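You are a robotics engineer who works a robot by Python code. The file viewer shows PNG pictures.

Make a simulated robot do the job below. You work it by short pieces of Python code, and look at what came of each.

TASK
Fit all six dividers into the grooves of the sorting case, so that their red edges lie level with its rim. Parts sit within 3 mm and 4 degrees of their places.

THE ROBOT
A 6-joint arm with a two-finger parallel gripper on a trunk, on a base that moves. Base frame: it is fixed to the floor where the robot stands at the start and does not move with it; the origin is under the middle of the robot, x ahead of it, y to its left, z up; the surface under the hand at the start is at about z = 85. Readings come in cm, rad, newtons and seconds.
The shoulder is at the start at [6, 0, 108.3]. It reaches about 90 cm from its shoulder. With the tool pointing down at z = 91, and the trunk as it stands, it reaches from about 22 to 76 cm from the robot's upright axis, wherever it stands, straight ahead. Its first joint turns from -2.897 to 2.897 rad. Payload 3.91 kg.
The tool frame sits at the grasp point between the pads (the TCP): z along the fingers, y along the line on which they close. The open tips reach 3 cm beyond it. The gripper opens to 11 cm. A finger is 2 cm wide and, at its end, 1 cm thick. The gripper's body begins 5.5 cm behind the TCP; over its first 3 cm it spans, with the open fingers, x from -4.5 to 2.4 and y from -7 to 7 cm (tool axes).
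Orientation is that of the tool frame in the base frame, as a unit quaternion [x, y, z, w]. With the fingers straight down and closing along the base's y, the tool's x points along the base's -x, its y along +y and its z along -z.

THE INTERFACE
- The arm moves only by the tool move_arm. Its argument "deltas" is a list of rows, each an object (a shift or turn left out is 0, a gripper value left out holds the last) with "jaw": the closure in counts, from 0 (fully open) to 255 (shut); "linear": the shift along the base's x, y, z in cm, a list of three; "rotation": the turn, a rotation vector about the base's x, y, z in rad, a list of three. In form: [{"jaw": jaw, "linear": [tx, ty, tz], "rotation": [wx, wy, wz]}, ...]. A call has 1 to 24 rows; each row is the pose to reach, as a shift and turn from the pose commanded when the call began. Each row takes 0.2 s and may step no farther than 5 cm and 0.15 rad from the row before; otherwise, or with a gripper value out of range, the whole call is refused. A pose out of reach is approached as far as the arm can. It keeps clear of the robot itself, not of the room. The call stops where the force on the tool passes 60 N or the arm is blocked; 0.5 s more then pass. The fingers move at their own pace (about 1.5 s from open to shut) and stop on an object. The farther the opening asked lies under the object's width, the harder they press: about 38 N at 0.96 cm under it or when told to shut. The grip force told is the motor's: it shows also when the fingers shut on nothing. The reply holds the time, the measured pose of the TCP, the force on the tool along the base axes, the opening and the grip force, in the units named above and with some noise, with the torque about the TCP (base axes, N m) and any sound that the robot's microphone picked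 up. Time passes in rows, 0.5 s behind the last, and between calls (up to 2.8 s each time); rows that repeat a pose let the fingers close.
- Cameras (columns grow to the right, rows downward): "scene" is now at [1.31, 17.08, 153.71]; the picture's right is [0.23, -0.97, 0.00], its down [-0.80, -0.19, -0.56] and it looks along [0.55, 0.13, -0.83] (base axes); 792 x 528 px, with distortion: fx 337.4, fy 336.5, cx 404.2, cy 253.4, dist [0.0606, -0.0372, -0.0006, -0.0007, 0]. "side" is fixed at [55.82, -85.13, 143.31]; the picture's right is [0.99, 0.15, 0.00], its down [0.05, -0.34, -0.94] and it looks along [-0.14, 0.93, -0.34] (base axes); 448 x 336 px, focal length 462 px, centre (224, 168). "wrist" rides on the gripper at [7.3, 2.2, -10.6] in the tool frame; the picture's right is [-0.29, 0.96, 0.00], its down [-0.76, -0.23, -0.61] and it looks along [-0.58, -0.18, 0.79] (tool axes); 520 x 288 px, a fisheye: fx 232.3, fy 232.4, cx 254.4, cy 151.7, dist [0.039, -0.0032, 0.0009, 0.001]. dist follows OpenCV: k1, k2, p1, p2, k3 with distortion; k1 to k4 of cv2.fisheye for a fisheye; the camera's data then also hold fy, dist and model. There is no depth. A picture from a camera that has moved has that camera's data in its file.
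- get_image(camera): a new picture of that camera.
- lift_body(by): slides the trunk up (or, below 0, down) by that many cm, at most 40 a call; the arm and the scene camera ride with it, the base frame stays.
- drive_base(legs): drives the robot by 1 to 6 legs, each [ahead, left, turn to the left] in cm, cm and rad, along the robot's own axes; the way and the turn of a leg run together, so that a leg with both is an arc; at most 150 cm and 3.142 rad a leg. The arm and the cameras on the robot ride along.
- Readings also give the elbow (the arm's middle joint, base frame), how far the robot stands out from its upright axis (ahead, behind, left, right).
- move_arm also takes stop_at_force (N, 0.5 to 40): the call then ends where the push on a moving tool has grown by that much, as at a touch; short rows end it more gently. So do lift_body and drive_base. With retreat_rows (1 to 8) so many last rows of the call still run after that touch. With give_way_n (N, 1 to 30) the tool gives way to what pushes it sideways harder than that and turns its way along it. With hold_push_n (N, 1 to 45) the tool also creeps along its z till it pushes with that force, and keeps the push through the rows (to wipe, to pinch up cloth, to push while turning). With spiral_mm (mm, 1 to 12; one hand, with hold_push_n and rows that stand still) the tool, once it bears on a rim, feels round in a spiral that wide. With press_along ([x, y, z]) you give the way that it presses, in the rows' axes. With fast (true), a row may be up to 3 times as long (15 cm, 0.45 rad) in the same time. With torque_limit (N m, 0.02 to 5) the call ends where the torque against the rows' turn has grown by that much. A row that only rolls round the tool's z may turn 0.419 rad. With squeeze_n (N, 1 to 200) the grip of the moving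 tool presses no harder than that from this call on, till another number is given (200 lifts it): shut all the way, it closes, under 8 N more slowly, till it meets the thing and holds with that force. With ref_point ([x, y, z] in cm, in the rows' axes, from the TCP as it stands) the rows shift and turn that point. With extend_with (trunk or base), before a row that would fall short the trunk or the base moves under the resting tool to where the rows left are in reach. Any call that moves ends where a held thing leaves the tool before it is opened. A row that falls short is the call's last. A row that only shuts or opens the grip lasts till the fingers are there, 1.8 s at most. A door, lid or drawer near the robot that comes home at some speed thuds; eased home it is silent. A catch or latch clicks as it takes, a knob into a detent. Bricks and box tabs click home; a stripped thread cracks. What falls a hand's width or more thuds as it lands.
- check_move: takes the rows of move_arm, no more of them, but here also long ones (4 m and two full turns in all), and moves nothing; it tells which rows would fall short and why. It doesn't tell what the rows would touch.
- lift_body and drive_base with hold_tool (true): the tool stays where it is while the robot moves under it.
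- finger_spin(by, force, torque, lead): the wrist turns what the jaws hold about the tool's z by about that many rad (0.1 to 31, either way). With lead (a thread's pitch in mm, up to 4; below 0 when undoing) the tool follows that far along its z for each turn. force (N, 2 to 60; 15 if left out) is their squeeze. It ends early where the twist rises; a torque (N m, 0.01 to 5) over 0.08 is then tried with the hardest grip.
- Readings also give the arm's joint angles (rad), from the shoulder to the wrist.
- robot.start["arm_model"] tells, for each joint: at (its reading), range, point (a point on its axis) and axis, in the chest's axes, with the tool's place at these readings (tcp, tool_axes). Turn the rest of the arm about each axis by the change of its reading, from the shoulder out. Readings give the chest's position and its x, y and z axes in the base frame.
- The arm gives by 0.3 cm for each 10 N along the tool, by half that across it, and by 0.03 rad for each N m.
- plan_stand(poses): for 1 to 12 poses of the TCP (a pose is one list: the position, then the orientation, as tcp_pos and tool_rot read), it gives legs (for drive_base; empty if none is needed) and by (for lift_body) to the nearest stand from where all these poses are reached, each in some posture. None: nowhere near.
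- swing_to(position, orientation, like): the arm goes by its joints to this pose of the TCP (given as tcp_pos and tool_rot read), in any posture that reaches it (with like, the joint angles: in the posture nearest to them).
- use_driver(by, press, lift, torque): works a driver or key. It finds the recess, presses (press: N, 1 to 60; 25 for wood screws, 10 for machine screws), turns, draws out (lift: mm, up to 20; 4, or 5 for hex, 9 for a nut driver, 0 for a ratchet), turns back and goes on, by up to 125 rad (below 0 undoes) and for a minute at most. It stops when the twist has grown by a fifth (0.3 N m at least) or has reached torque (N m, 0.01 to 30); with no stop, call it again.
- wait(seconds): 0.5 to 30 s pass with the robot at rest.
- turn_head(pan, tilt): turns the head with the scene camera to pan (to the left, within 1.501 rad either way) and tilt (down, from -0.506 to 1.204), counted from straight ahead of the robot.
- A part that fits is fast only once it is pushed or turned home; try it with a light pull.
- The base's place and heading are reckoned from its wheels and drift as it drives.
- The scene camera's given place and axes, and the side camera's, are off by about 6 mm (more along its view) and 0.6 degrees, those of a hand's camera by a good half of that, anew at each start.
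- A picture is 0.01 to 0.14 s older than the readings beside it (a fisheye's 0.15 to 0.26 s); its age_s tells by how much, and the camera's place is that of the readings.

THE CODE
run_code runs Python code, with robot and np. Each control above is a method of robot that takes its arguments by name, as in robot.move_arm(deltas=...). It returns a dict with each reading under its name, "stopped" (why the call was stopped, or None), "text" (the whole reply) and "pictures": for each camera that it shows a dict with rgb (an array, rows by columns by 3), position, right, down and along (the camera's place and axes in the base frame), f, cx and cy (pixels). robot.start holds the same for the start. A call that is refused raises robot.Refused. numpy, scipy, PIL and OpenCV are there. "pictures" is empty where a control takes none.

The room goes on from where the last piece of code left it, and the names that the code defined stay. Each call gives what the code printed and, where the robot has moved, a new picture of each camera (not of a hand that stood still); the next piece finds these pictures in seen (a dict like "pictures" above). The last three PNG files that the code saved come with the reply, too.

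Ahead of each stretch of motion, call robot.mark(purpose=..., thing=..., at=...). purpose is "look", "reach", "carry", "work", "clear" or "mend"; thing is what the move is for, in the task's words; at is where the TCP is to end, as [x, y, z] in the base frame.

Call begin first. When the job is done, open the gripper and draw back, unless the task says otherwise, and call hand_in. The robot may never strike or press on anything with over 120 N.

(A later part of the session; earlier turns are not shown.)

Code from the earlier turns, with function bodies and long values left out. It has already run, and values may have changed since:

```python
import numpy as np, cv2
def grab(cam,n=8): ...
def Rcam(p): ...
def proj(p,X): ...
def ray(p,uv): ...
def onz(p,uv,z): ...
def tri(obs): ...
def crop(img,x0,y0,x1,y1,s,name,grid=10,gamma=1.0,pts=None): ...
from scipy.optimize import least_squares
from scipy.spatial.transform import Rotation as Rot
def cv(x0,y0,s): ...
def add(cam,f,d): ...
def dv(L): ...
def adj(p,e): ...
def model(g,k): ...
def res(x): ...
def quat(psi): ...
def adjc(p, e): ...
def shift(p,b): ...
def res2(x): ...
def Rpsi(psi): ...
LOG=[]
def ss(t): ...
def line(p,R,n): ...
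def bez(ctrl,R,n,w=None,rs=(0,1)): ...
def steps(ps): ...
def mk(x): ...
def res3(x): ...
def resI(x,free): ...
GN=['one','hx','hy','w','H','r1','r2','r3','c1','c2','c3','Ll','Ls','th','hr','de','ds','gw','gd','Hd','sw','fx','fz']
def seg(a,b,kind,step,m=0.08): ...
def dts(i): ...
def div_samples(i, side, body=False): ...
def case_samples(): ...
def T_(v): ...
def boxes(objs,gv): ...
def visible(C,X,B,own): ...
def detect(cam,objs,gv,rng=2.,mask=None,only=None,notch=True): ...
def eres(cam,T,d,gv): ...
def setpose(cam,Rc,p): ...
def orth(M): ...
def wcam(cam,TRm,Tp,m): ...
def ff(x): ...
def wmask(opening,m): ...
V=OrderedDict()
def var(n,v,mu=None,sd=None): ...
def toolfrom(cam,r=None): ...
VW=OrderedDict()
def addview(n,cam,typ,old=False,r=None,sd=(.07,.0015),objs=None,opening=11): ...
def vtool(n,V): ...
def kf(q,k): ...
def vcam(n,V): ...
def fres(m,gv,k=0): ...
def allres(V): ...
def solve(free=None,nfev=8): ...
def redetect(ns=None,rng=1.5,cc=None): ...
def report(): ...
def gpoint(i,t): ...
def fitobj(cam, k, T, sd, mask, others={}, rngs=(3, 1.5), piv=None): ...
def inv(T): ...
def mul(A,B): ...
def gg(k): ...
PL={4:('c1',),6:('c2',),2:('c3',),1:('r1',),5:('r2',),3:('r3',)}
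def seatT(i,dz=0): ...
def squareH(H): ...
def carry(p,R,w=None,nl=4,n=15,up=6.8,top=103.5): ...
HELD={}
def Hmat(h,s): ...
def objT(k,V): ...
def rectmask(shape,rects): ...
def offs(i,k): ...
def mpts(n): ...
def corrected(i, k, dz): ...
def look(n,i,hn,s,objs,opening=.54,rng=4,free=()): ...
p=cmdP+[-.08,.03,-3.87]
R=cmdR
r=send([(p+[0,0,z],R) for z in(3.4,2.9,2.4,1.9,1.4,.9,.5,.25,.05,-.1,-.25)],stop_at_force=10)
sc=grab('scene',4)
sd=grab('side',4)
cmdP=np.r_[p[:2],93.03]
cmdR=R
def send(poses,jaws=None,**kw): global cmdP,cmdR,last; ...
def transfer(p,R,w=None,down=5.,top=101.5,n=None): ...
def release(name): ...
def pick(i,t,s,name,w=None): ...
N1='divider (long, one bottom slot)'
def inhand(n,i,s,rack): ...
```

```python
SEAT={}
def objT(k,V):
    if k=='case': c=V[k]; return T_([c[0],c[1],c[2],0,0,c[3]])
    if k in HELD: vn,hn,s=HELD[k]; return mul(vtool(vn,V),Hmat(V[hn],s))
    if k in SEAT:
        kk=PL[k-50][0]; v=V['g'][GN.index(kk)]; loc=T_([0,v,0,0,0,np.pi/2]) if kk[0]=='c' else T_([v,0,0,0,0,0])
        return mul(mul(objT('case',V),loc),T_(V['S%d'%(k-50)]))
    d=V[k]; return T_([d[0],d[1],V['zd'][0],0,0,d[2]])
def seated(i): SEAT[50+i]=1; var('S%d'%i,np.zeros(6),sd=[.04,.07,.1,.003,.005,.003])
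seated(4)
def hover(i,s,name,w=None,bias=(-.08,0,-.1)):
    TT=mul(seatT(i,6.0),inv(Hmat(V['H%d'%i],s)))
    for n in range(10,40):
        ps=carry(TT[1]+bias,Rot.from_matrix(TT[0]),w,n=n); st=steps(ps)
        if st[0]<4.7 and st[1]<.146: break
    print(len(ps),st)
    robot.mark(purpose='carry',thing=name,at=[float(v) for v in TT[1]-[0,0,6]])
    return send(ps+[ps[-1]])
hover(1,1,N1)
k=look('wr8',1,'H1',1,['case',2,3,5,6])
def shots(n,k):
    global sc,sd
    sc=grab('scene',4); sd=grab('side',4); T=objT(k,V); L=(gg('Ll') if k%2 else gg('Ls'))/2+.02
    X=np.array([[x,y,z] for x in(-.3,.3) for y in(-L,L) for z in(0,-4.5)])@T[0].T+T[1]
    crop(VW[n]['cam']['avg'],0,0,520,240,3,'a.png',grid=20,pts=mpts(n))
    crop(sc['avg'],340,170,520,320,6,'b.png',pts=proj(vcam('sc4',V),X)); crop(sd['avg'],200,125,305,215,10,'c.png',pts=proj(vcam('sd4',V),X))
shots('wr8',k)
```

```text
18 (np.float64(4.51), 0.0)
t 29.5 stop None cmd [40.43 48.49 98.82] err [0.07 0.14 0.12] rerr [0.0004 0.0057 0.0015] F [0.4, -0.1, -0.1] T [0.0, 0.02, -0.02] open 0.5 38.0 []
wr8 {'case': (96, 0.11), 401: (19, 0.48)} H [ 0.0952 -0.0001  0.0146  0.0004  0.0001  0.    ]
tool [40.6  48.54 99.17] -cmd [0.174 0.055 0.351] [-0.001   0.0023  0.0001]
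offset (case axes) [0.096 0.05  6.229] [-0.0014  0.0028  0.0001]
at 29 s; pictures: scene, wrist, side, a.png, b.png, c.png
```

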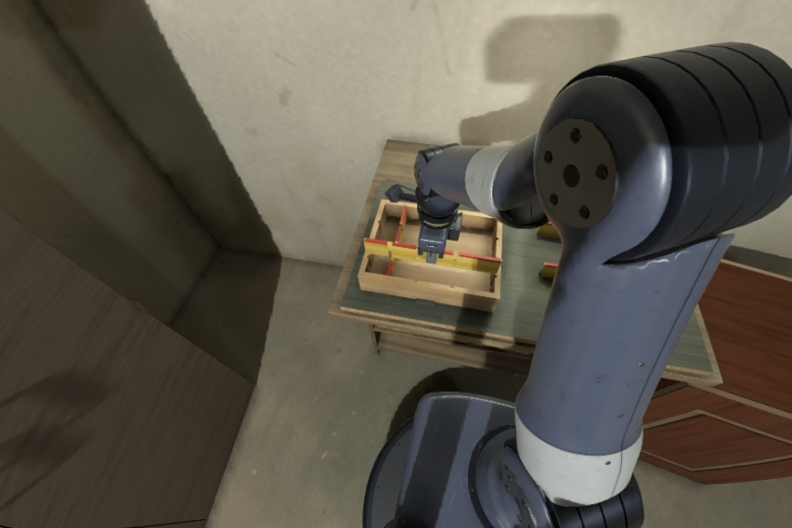

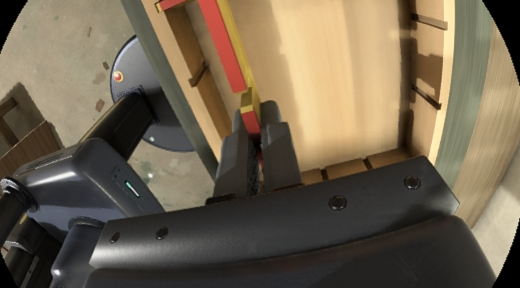

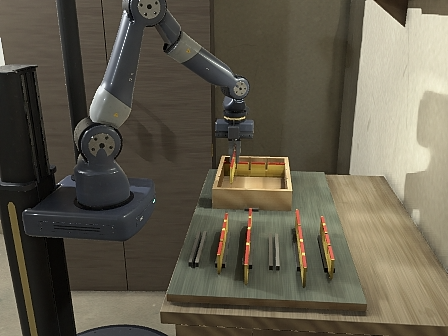

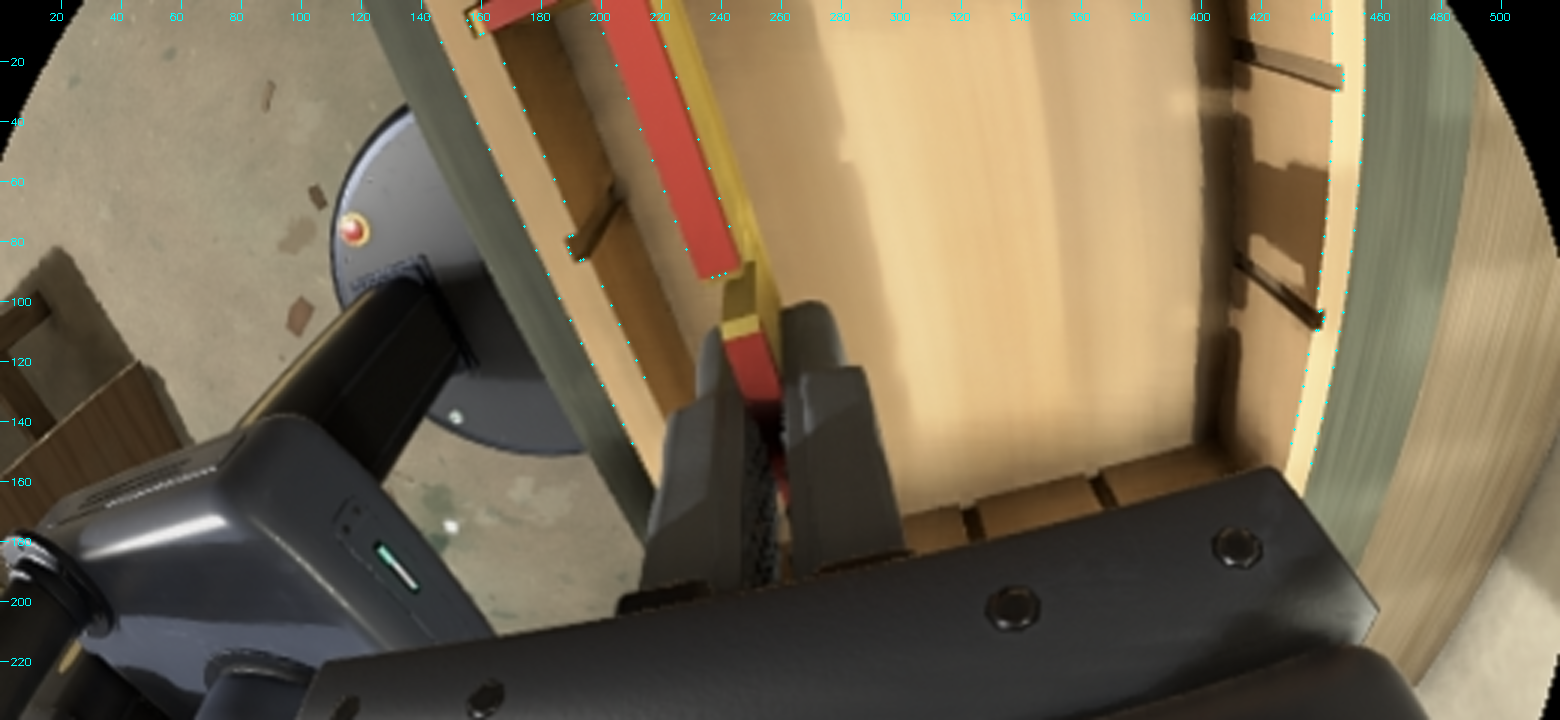

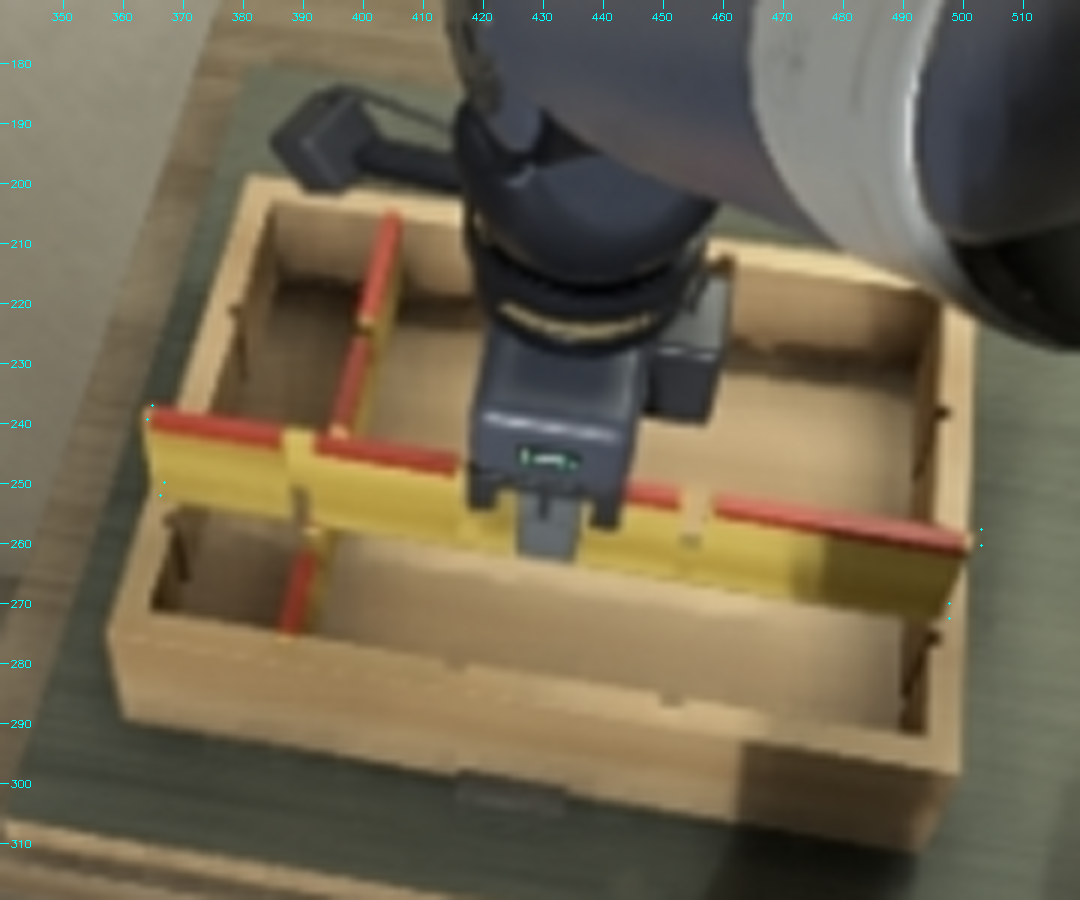

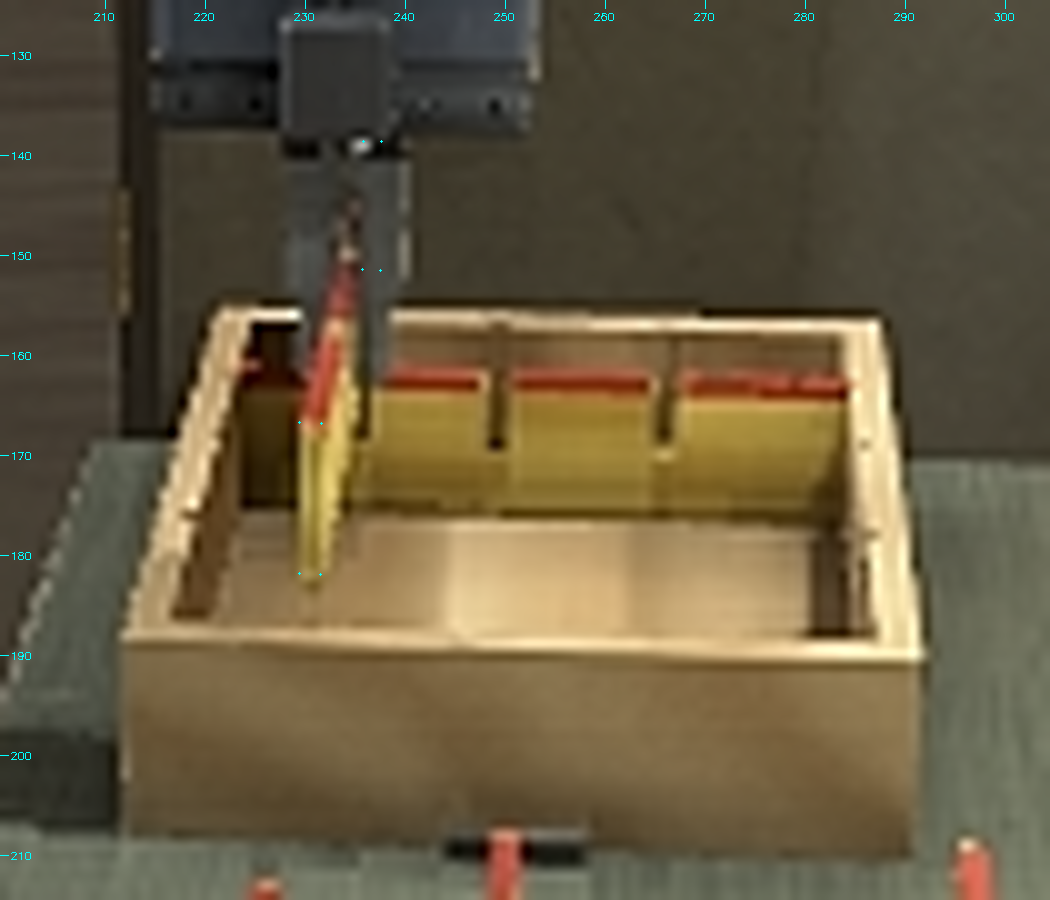

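```python
def armmask(cam):
    a=cam['avg']; g=((a[...,2]>a[...,0]-6)&(a[...,2]>a[...,1]-4)).astype(np.uint8)
    g=cv2.morphologyEx(g,cv2.MORPH_OPEN,np.ones((2,2),np.uint8)); g=cv2.morphologyEx(g,cv2.MORPH_CLOSE,np.ones((5,5),np.uint8))
    return cv2.dilate(g,np.ones((7,7),np.uint8))==0
def visible(C,X,B,own):
    ok=np.ones(len(X),bool)
    for k,R,p,lo,hi in B:
        m=-.02 if k==own else (.15 if k!='case' else -.1)
        o=(C-p)@R; d=(X-C)@R; d=np.where(np.abs(d)<1e-9,1e-9,d)
        t1=(lo-m-o)/d; t2=(hi+m-o)/d; tn=np.minimum(t1,t2).max(1); tf=np.maximum(t1,t2).min(1)
        ok&=~((tn<tf)&(tn<1)&(tf>0))
    return ok
def outside(n,i,k,others):
    # the held divider as the fixed cameras alone see it
    addview('sc'+n,sc,'sc',objs=['case',k]+others); VW['sc'+n]['mask']=armmask(sc)
    addview('sd'+n,sd,'sd',True,objs=['case',k]+others,sd=(.01,.0002)); VW['sd'+n]['mask']=armmask(sd)
    ns=['sc'+n,'sd'+n]; redetect(ns,2); ds=[VW[v]['det'].pop(k,None) for v in ns]
    solve(['n_'+v for v in ns]); R,p=objT(k,V); cs=[vcam(v,V) for v in ns]
    TT=lambda x:(R@Rot.from_rotvec(x[3:]).as_matrix(),p+R@x[:3]); sdv=np.array([.3,.3,.3,.004,.003,.006]); x=np.zeros(6)
    for it in range(2):
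        def f(x):
            r=np.concatenate([eres(c,TT(x),d,V['g']) for c,d in zip(cs,ds) if d])/.5; return np.r_[np.sign(r)*np.sqrt(2*np.log1p(r*r/2)),x/sdv]
        s=least_squares(f,x,x_scale=sdv); x=s.x
        if it==0: ds=[detect(c,{**{o:objT(o,V) for o in ['case']+others},k:TT(x)},V['g'],1.5,VW[v]['mask'],only=[k]).get(k) for c,v in zip(cs,ns)]
    D=TT(x); Sx=seatT(i); Rc=objT('case',V)[0]
    dp=Rc.T@(D[1]-Sx[1]); dr=Rc.T@Rot.from_matrix(D[0]@Sx[0].T).as_rotvec()
    print('fixed cams',[len(d['A']) if d else 0 for d in ds],dp.round(3),dr.round(4),'sd(own axes)',np.sqrt(np.diag(np.linalg.inv(s.jac.T@s.jac))).round(3),'ncam',V['n_sc'+n].round(4))
    crop(sc['avg'],350,190,515,310,7,'b.png',pts=np.r_[mpts('sc'+n),proj(cs[0],(ds[0]['A']@V['g'])@D[0].T+D[1])])
    return dp,dr
outside('8',1,k,[54]); print(sc['age_s'],VW['wr8']['cam']['age_s'])
```

```text
fixed cams [89, 54] [0.129 0.204 6.023] [-0.      0.0026 -0.0013] sd(own axes) [0.023 0.023 0.034 0.003 0.003 0.002] ncam [-0.003  -0.0022 -0.0093 -0.0001 -0.0001 -0.0009]
0.031 0.213
at 29 s; pictures: b.png
```

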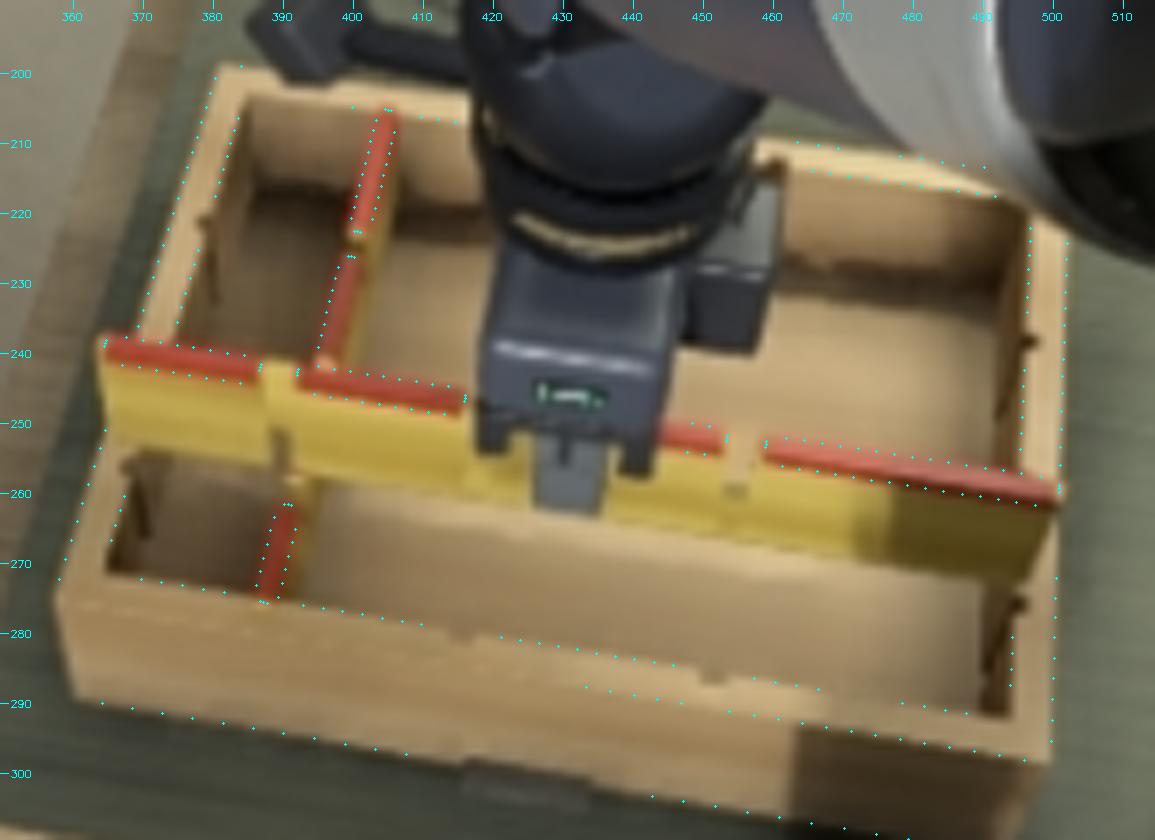

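```python
def dropview(*ns):
    for n in ns:
        VW[n]['det']={}
dropview('wr8','sc8','sd8')
last=robot.wait(seconds=.5); print(last['tcp_pos'],np.array(last['tcp_pos'])-cmdP,last['tool_rot'])
k=look('wr9',1,'H1',1,['case',54]); shots('wr9',k); outside('9',1,k,[54])
```

```text
[40.48, 48.58, 98.96] [0.05457438 0.09484877 0.14051435] [0.694, 0.72, -0.001, -0.001]
wr9 {'case': (92, 0.08), 54: (5, 0.25), 501: (19, 0.45)} H [ 0.0917 -0.0002  0.014   0.0004  0.0001  0.    ]
tool [40.64 48.67 98.88] -cmd [0.218 0.186 0.06 ] [-0.0003  0.0021 -0.0011]
offset (case axes) [0.145 0.175 5.938] [-0.0006  0.0025 -0.0012]
fixed cams [89, 63] [0.136 0.163 6.014] [-0.0001  0.0023 -0.0023] sd(own axes) [0.021 0.023 0.032 0.003 0.003 0.002] ncam [-0.0038 -0.0017 -0.0217 -0.     -0.     -0.0008]
at 30 s; pictures: scene, wrist, side, a.png, c.png, b.png
```

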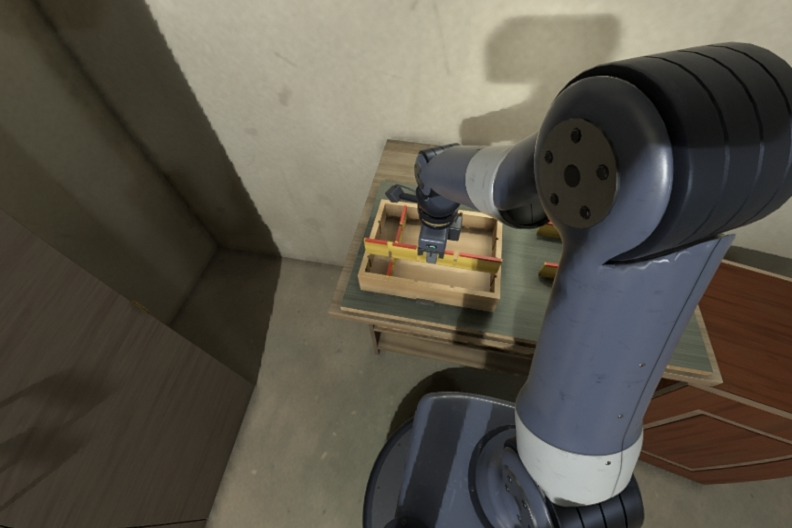

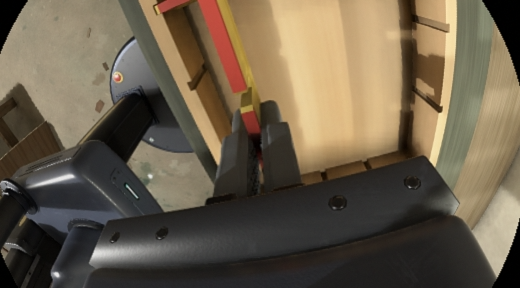

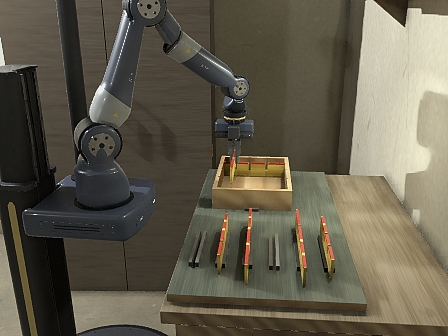

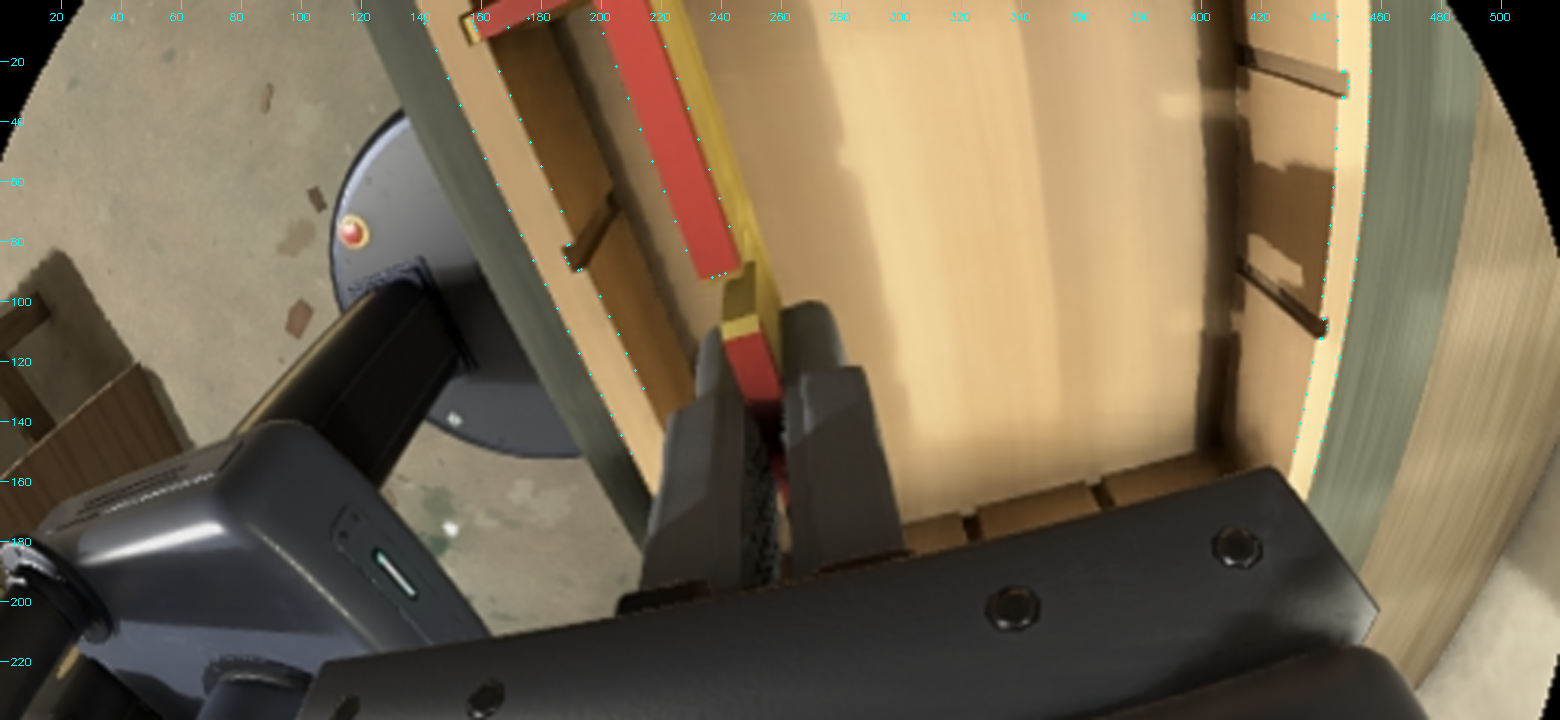

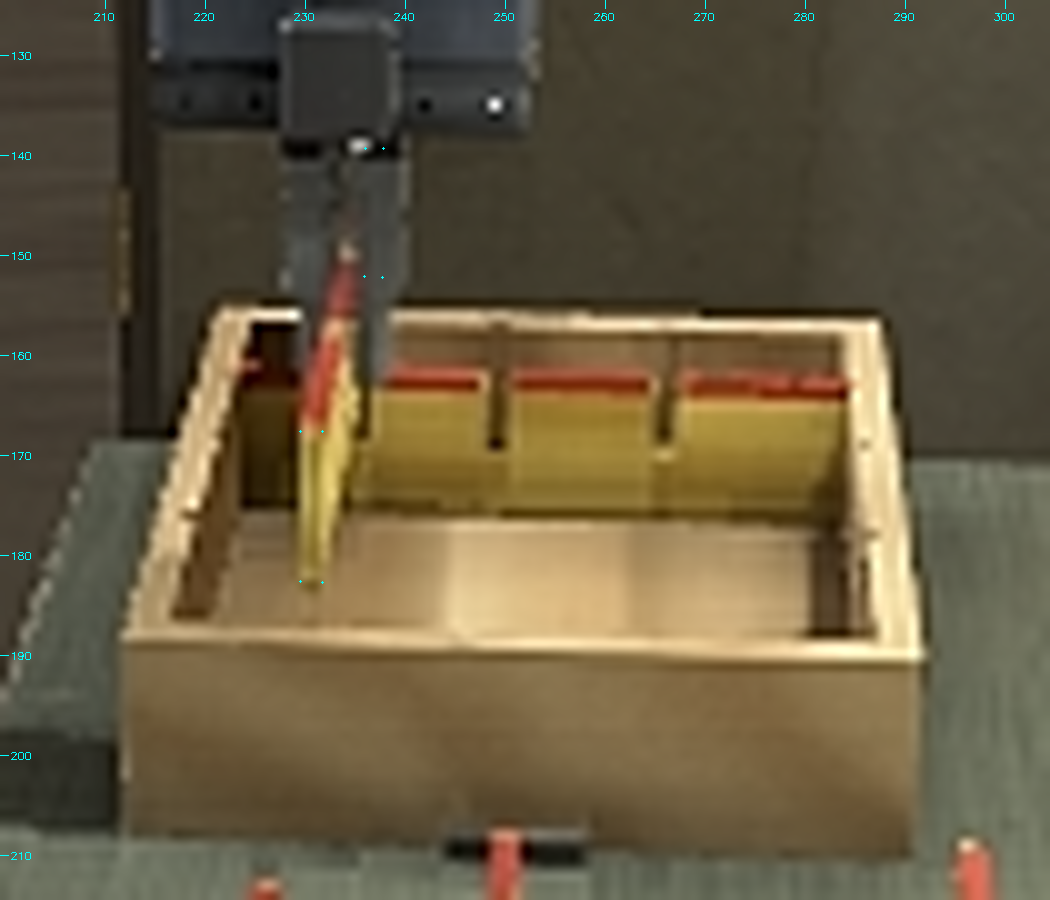

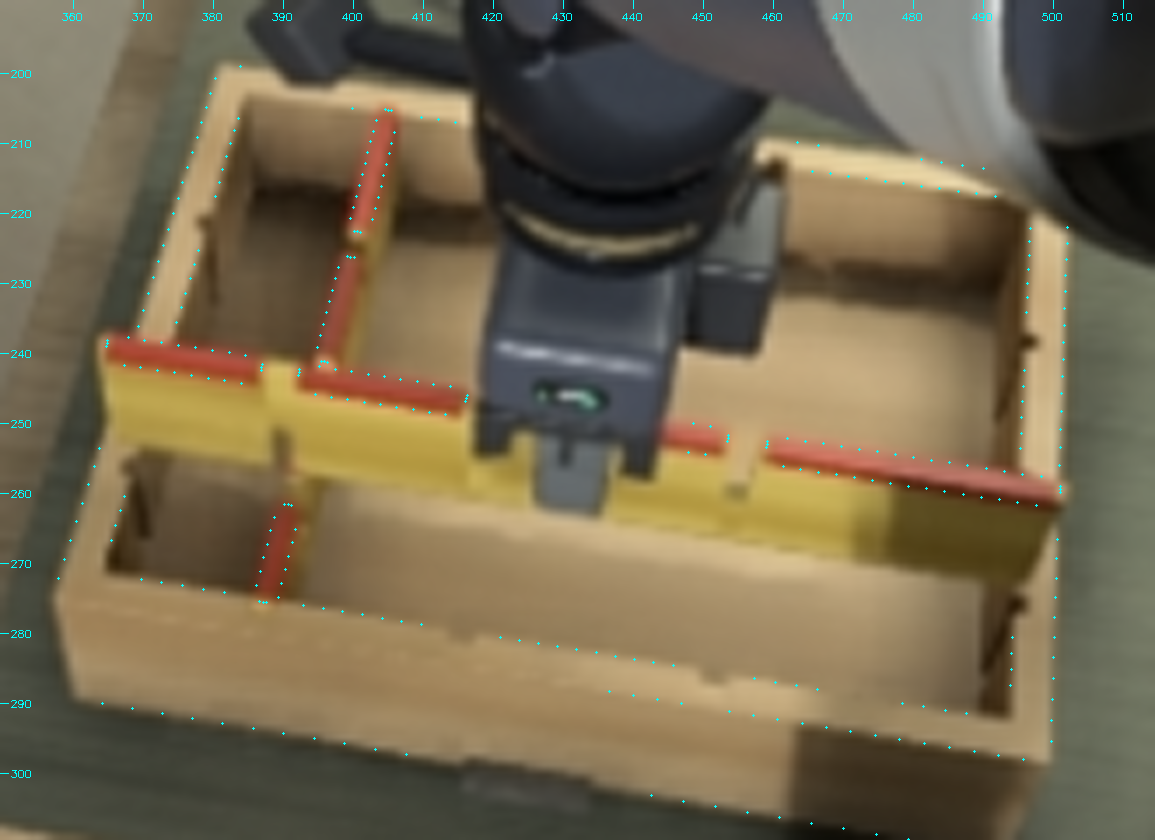

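```python
def enter(i,k,name,extra=(0,0,0)):
    global pS,RS
    pS,RS=corrected(i,k,0); pS=pS+extra
    robot.mark(purpose='carry',thing=name,at=[float(v) for v in pS])
    return send([(pS+[0,0,z],RS) for z in(5.7,5.35,5.1,4.85,4.6,4.3,4.05,3.9)],stop_at_force=6)
enter(1,k,N1)
k=look('wr10',1,'H1',1,['case',54]); shots('wr10',k); o=outside('10',1,k,[54])
```

```text
t 31.9 stop None cmd [40.29 48.3  96.78] err [0.11 0.05 0.02] rerr [-0.0002  0.0025  0.0003] F [0.0, 0.9, 0.8] T [-0.04, -0.05, 0.06] open 0.5 37.6 []
wr10 {'case': (93, 0.11), 54: (4, 0.27), 601: (19, 0.34)} H [ 0.088  -0.0041  0.0239  0.0008 -0.0002 -0.0002]
tool [40.5  48.38 96.92] -cmd [0.213 0.077 0.136] [-0.0003  0.0034 -0.0001]
offset (case axes) [-0.014 -0.112  3.966] [-0.0003  0.0017  0.0013]
fixed cams [89, 58] [-0.053 -0.104  3.961] [0.0017 0.0016 0.0023] sd(own axes) [0.02  0.023 0.032 0.003 0.003 0.002] ncam [-0.003  -0.0007 -0.0215 -0.0001 -0.0001 -0.0007]
at 32 s; pictures: scene, wrist, side, a.png, c.png, b.png
```

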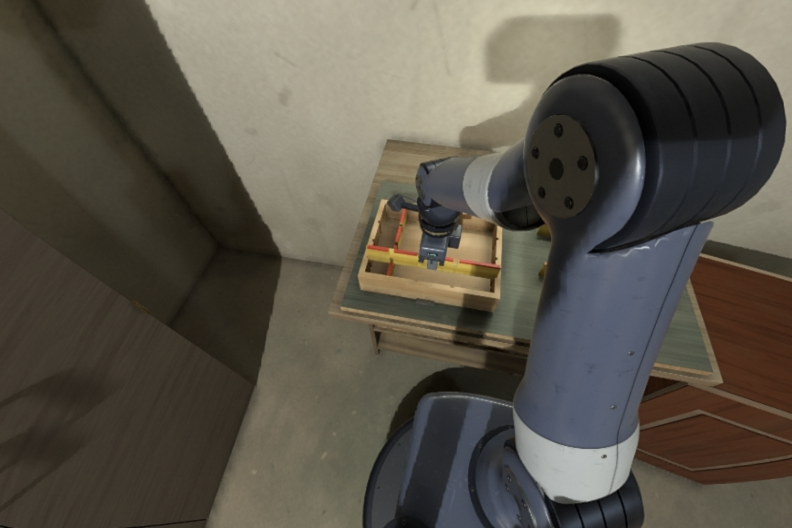

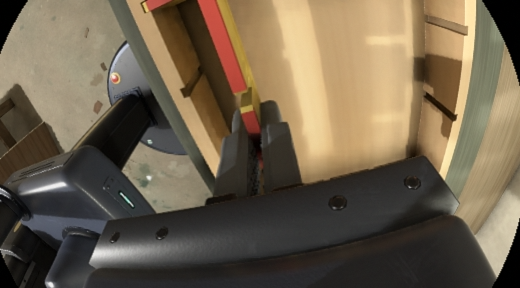

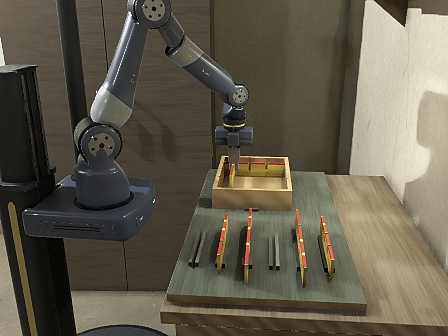

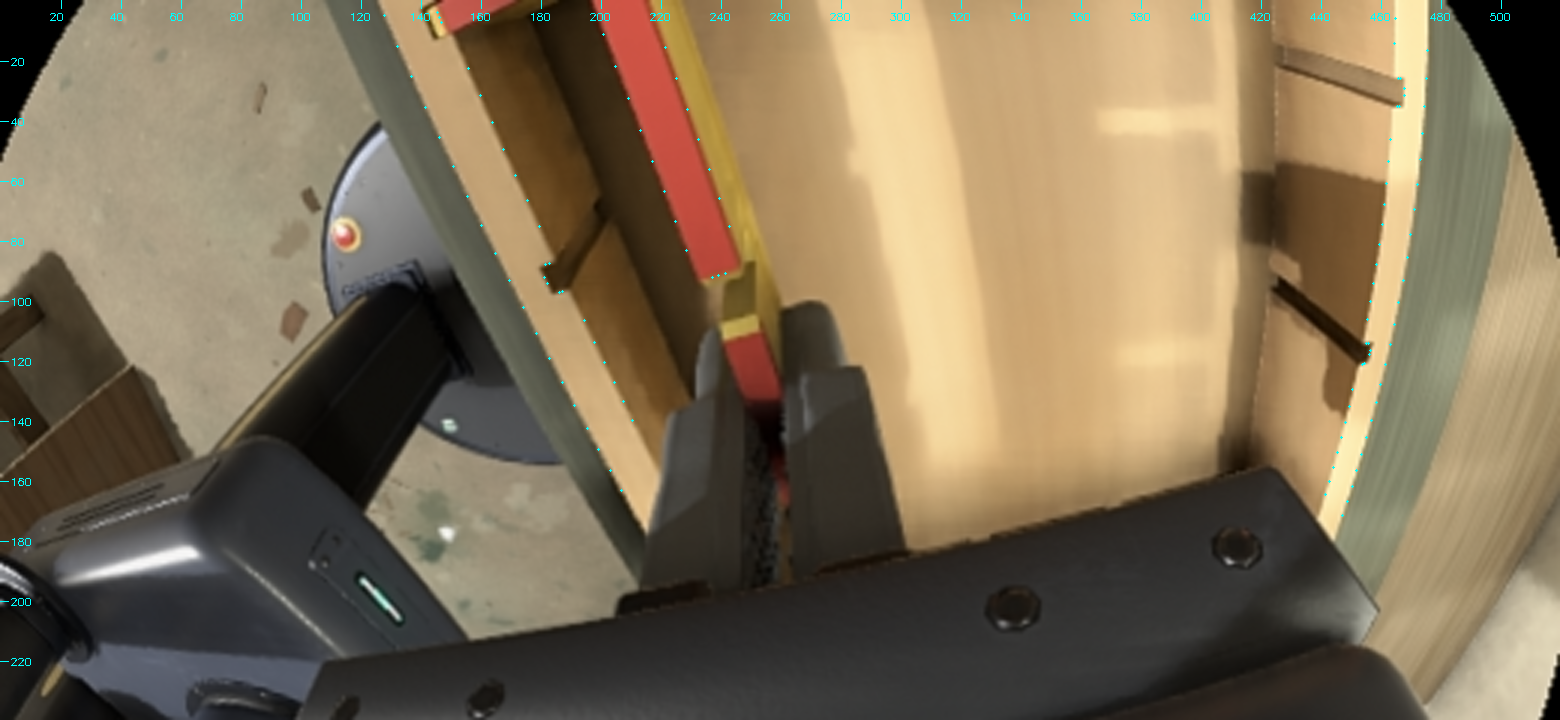

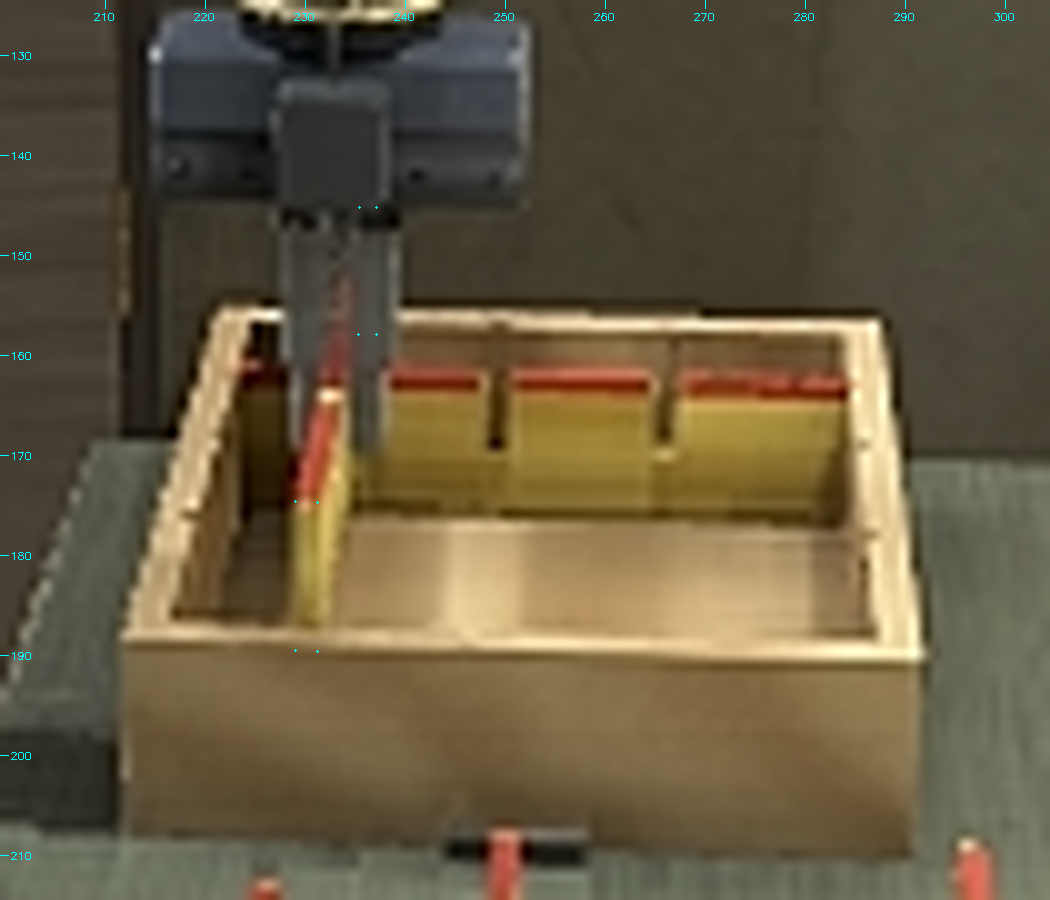

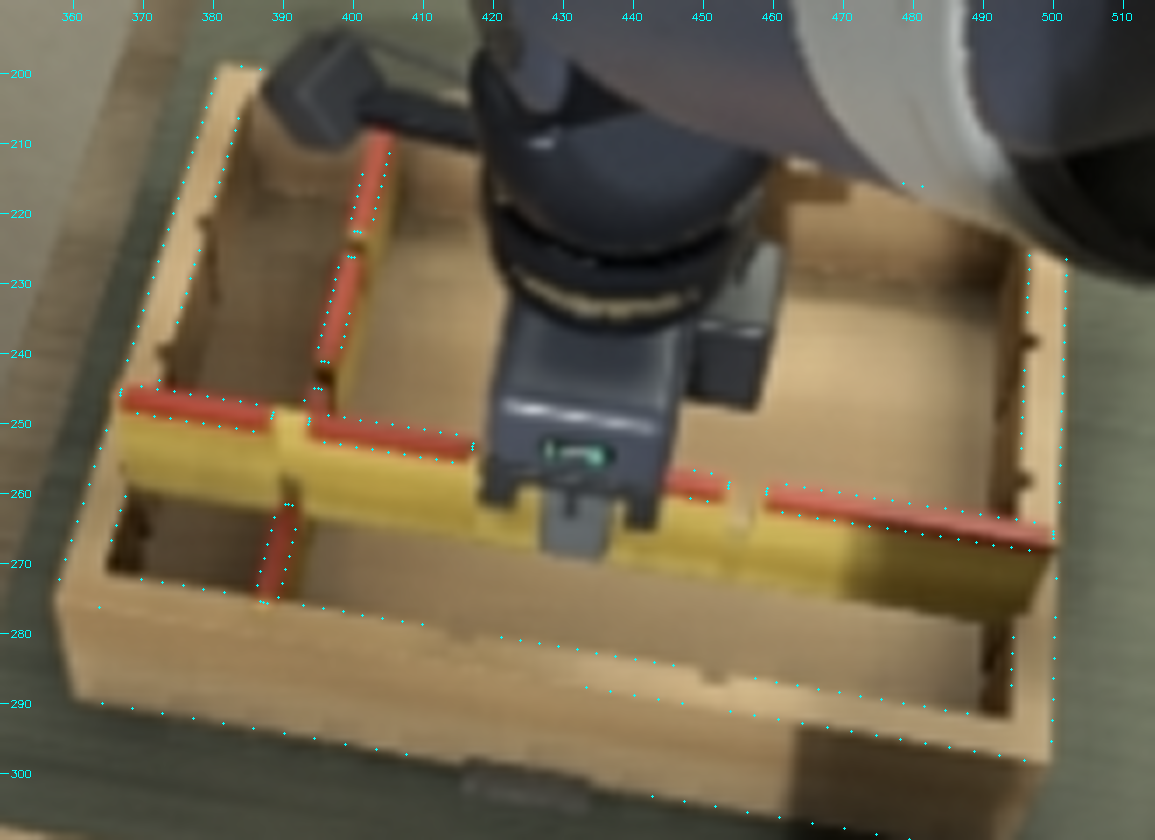

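```python
def home(dxy,dz,dr=(0,0,0),F=10):
    p=cmdP+[dxy[0],dxy[1],-dz]; R=Rot.from_rotvec(dr)*cmdR
    return send([(p+[0,0,z],R) for z in(3.45,3.0,2.6,2.2,1.75,1.3,.85,.5,.25,.05,-.1,-.25)],stop_at_force=F)
home((.02,.11),3.96,(0,0,-.001))
k=look('wr11',1,'H1',1,['case',54]); shots('wr11',k); o=outside('11',1,k,[54])
```

```text
t 34.6 stop None cmd [40.31 48.41 92.57] err [ 0.14 -0.04  0.3 ] rerr [-0.0002  0.0025  0.0013] F [0.3, 0.1, 7.6] T [-0.04, -0.01, -0.06] open 0.5 38.3 []
wr11 {'case': (77, 0.13), 54: (6, 0.5), 701: (19, 0.42)} H [ 0.0822 -0.0075  0.0356  0.0012 -0.0005 -0.0004]
tool [40.5  48.41 92.92] -cmd [ 0.191 -0.001  0.345] [-0.0007  0.0019  0.0005]
offset (case axes) [-0.018 -0.087 -0.046] [-0.0009  0.0006  0.001 ]
fixed cams [89, 52] [-0.065 -0.068  0.157] [ 0.003   0.0006 -0.0001] sd(own axes) [0.021 0.025 0.035 0.003 0.003 0.002] ncam [ 0.0105  0.0225 -0.0056 -0.     -0.0002 -0.0007]
at 35 s; pictures: scene, wrist, side, a.png, c.png, b.png
```

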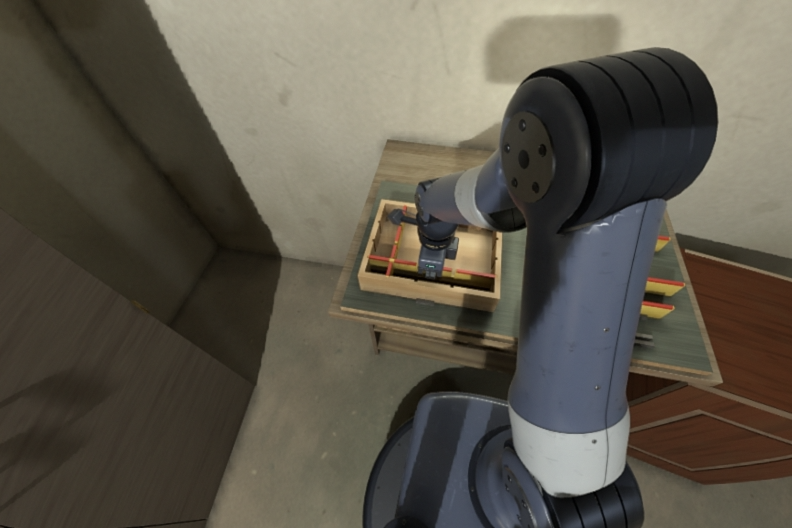

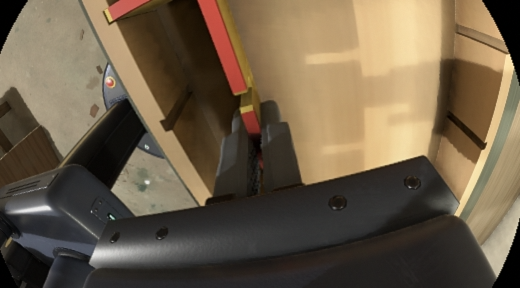

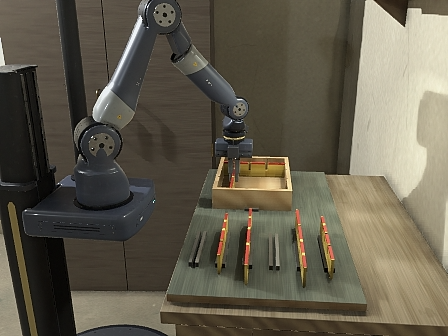

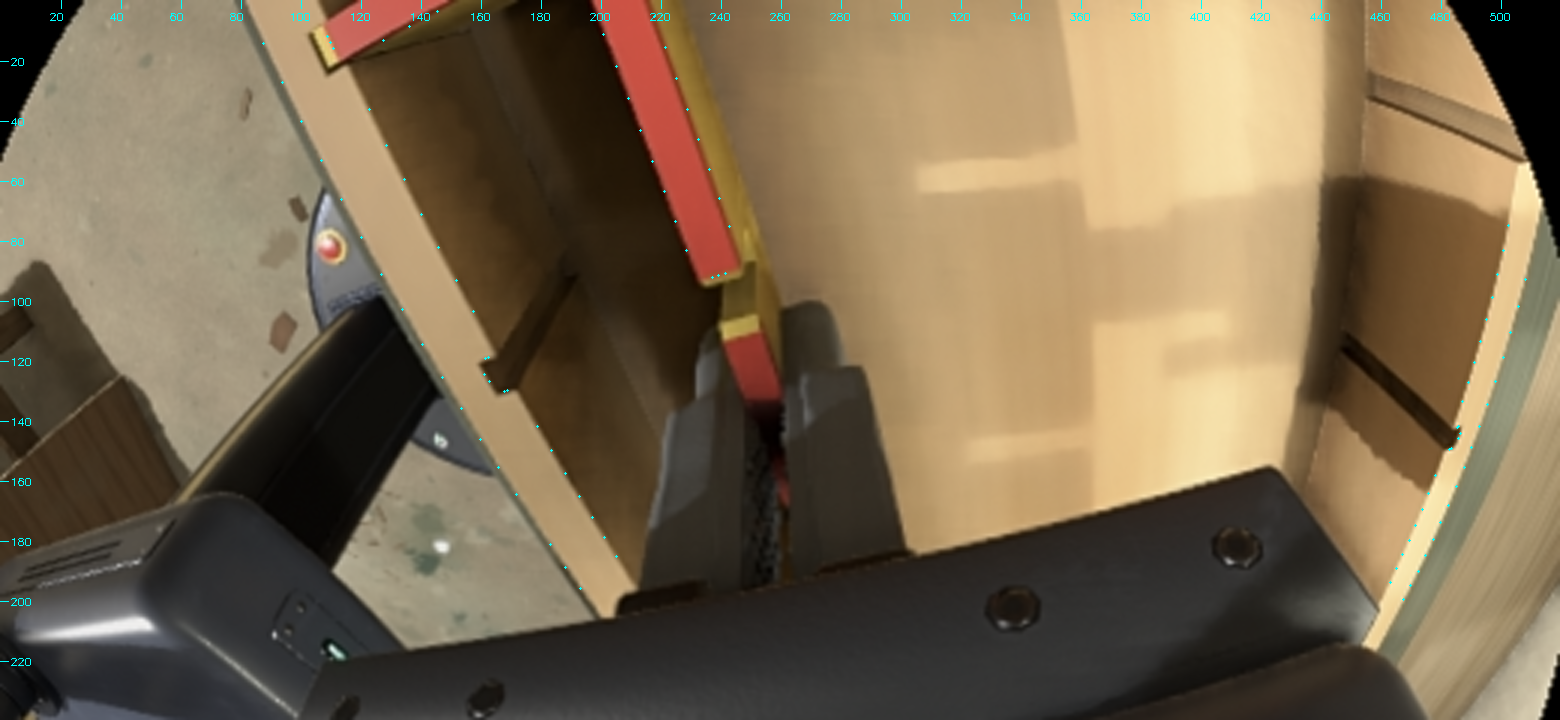

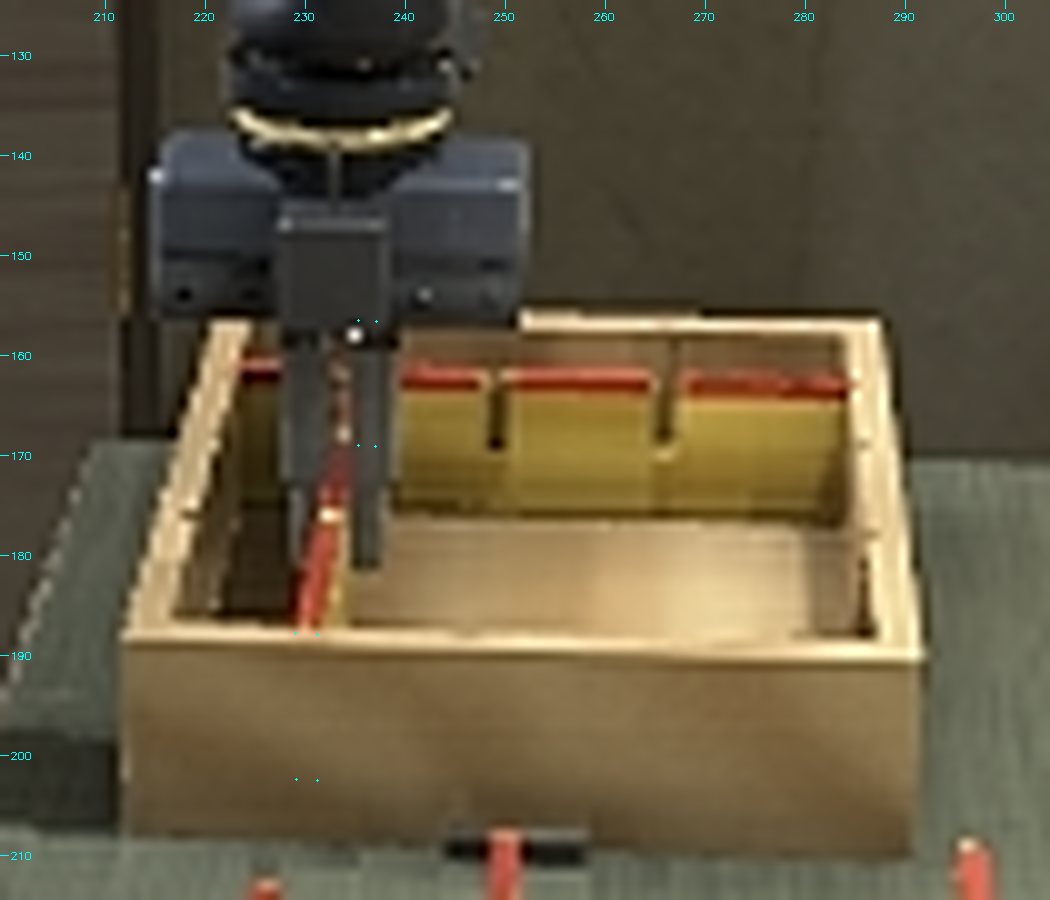

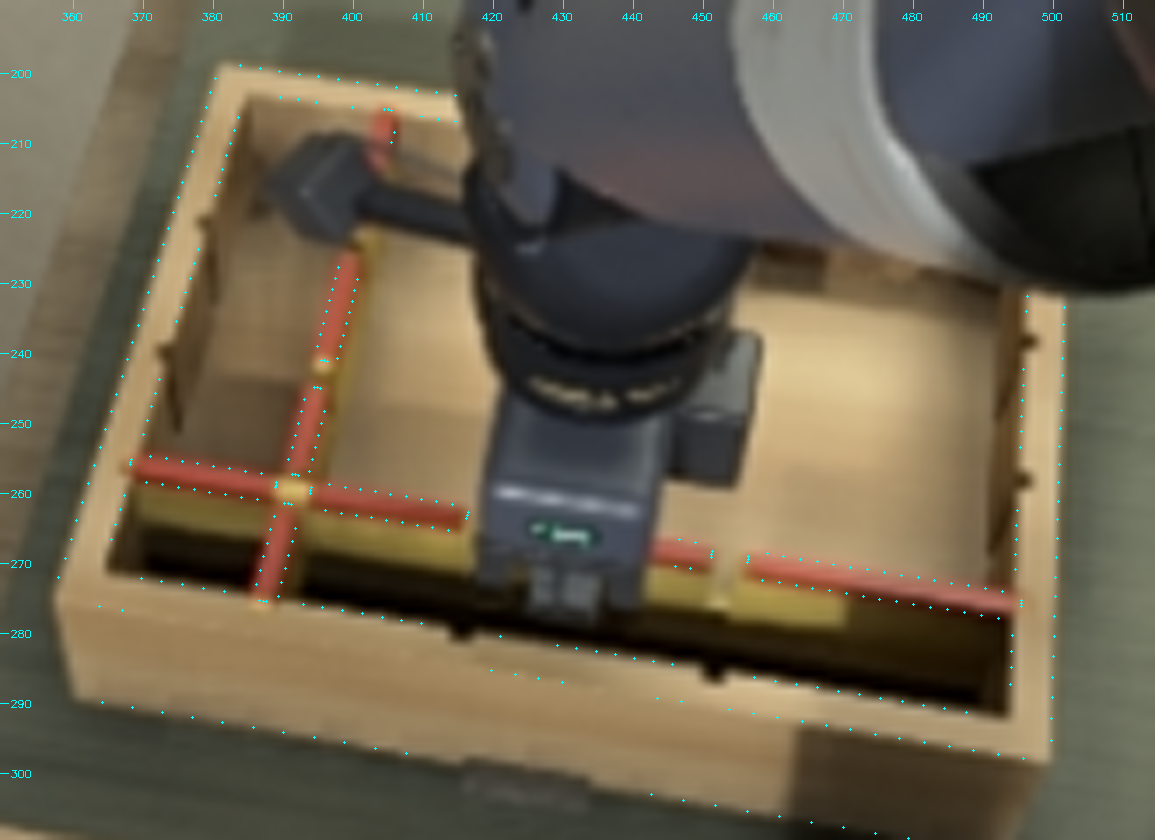

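```python
seated(1); dropview('sc10','sd10','sc11','sd11','wr10','wr5')
release(N1)
N6='divider (short, one bottom slot)'
pick(6,-.8,1,N6)
inhand('wr12',6,1,[2,3,5])
```

```text
t 36.9 stop None cmd [40.31 48.41 97.07] err [ 0.07 -0.    0.11] rerr [ 0.0012  0.0011 -0.0043] F [-0.1, 0.4, 0.3] T [0.02, -0.01, 0.0] open 2.4 0.1 []
19 (np.float64(4.55), 0.0)
t 42.5 stop None cmd [65.89 10.71 91.72] err [0.21 0.01 0.14] rerr [ 0.      0.     -0.0023] F [1.2, -0.4, -0.4] T [-0.02, -0.04, 0.04] open 0.54 38.0 ['mean force: [-0.14, -0.1, 0.05]']
tool [66.02 10.69 91.86] [ 0.134 -0.016  0.141] [-0.0009 -0.0008 -0.0035]
 fit 6 18 med 0.38 x [ 0.0278  0.0078 -0.0077 -0.0002  0.0065 -0.0025] sd [0.0277 0.0107 0.026  0.002  0.0097 0.0069]
[[ 0.0009  1.     -0.0007]
 [ 1.     -0.0009  0.0072]
 [ 0.0072 -0.0007 -1.    ]] [ 0.865 -0.007  0.068]
[0.8654 0.     0.068  0.     0.0007 0.    ]
at 43 s; pictures: scene, wrist, side
```

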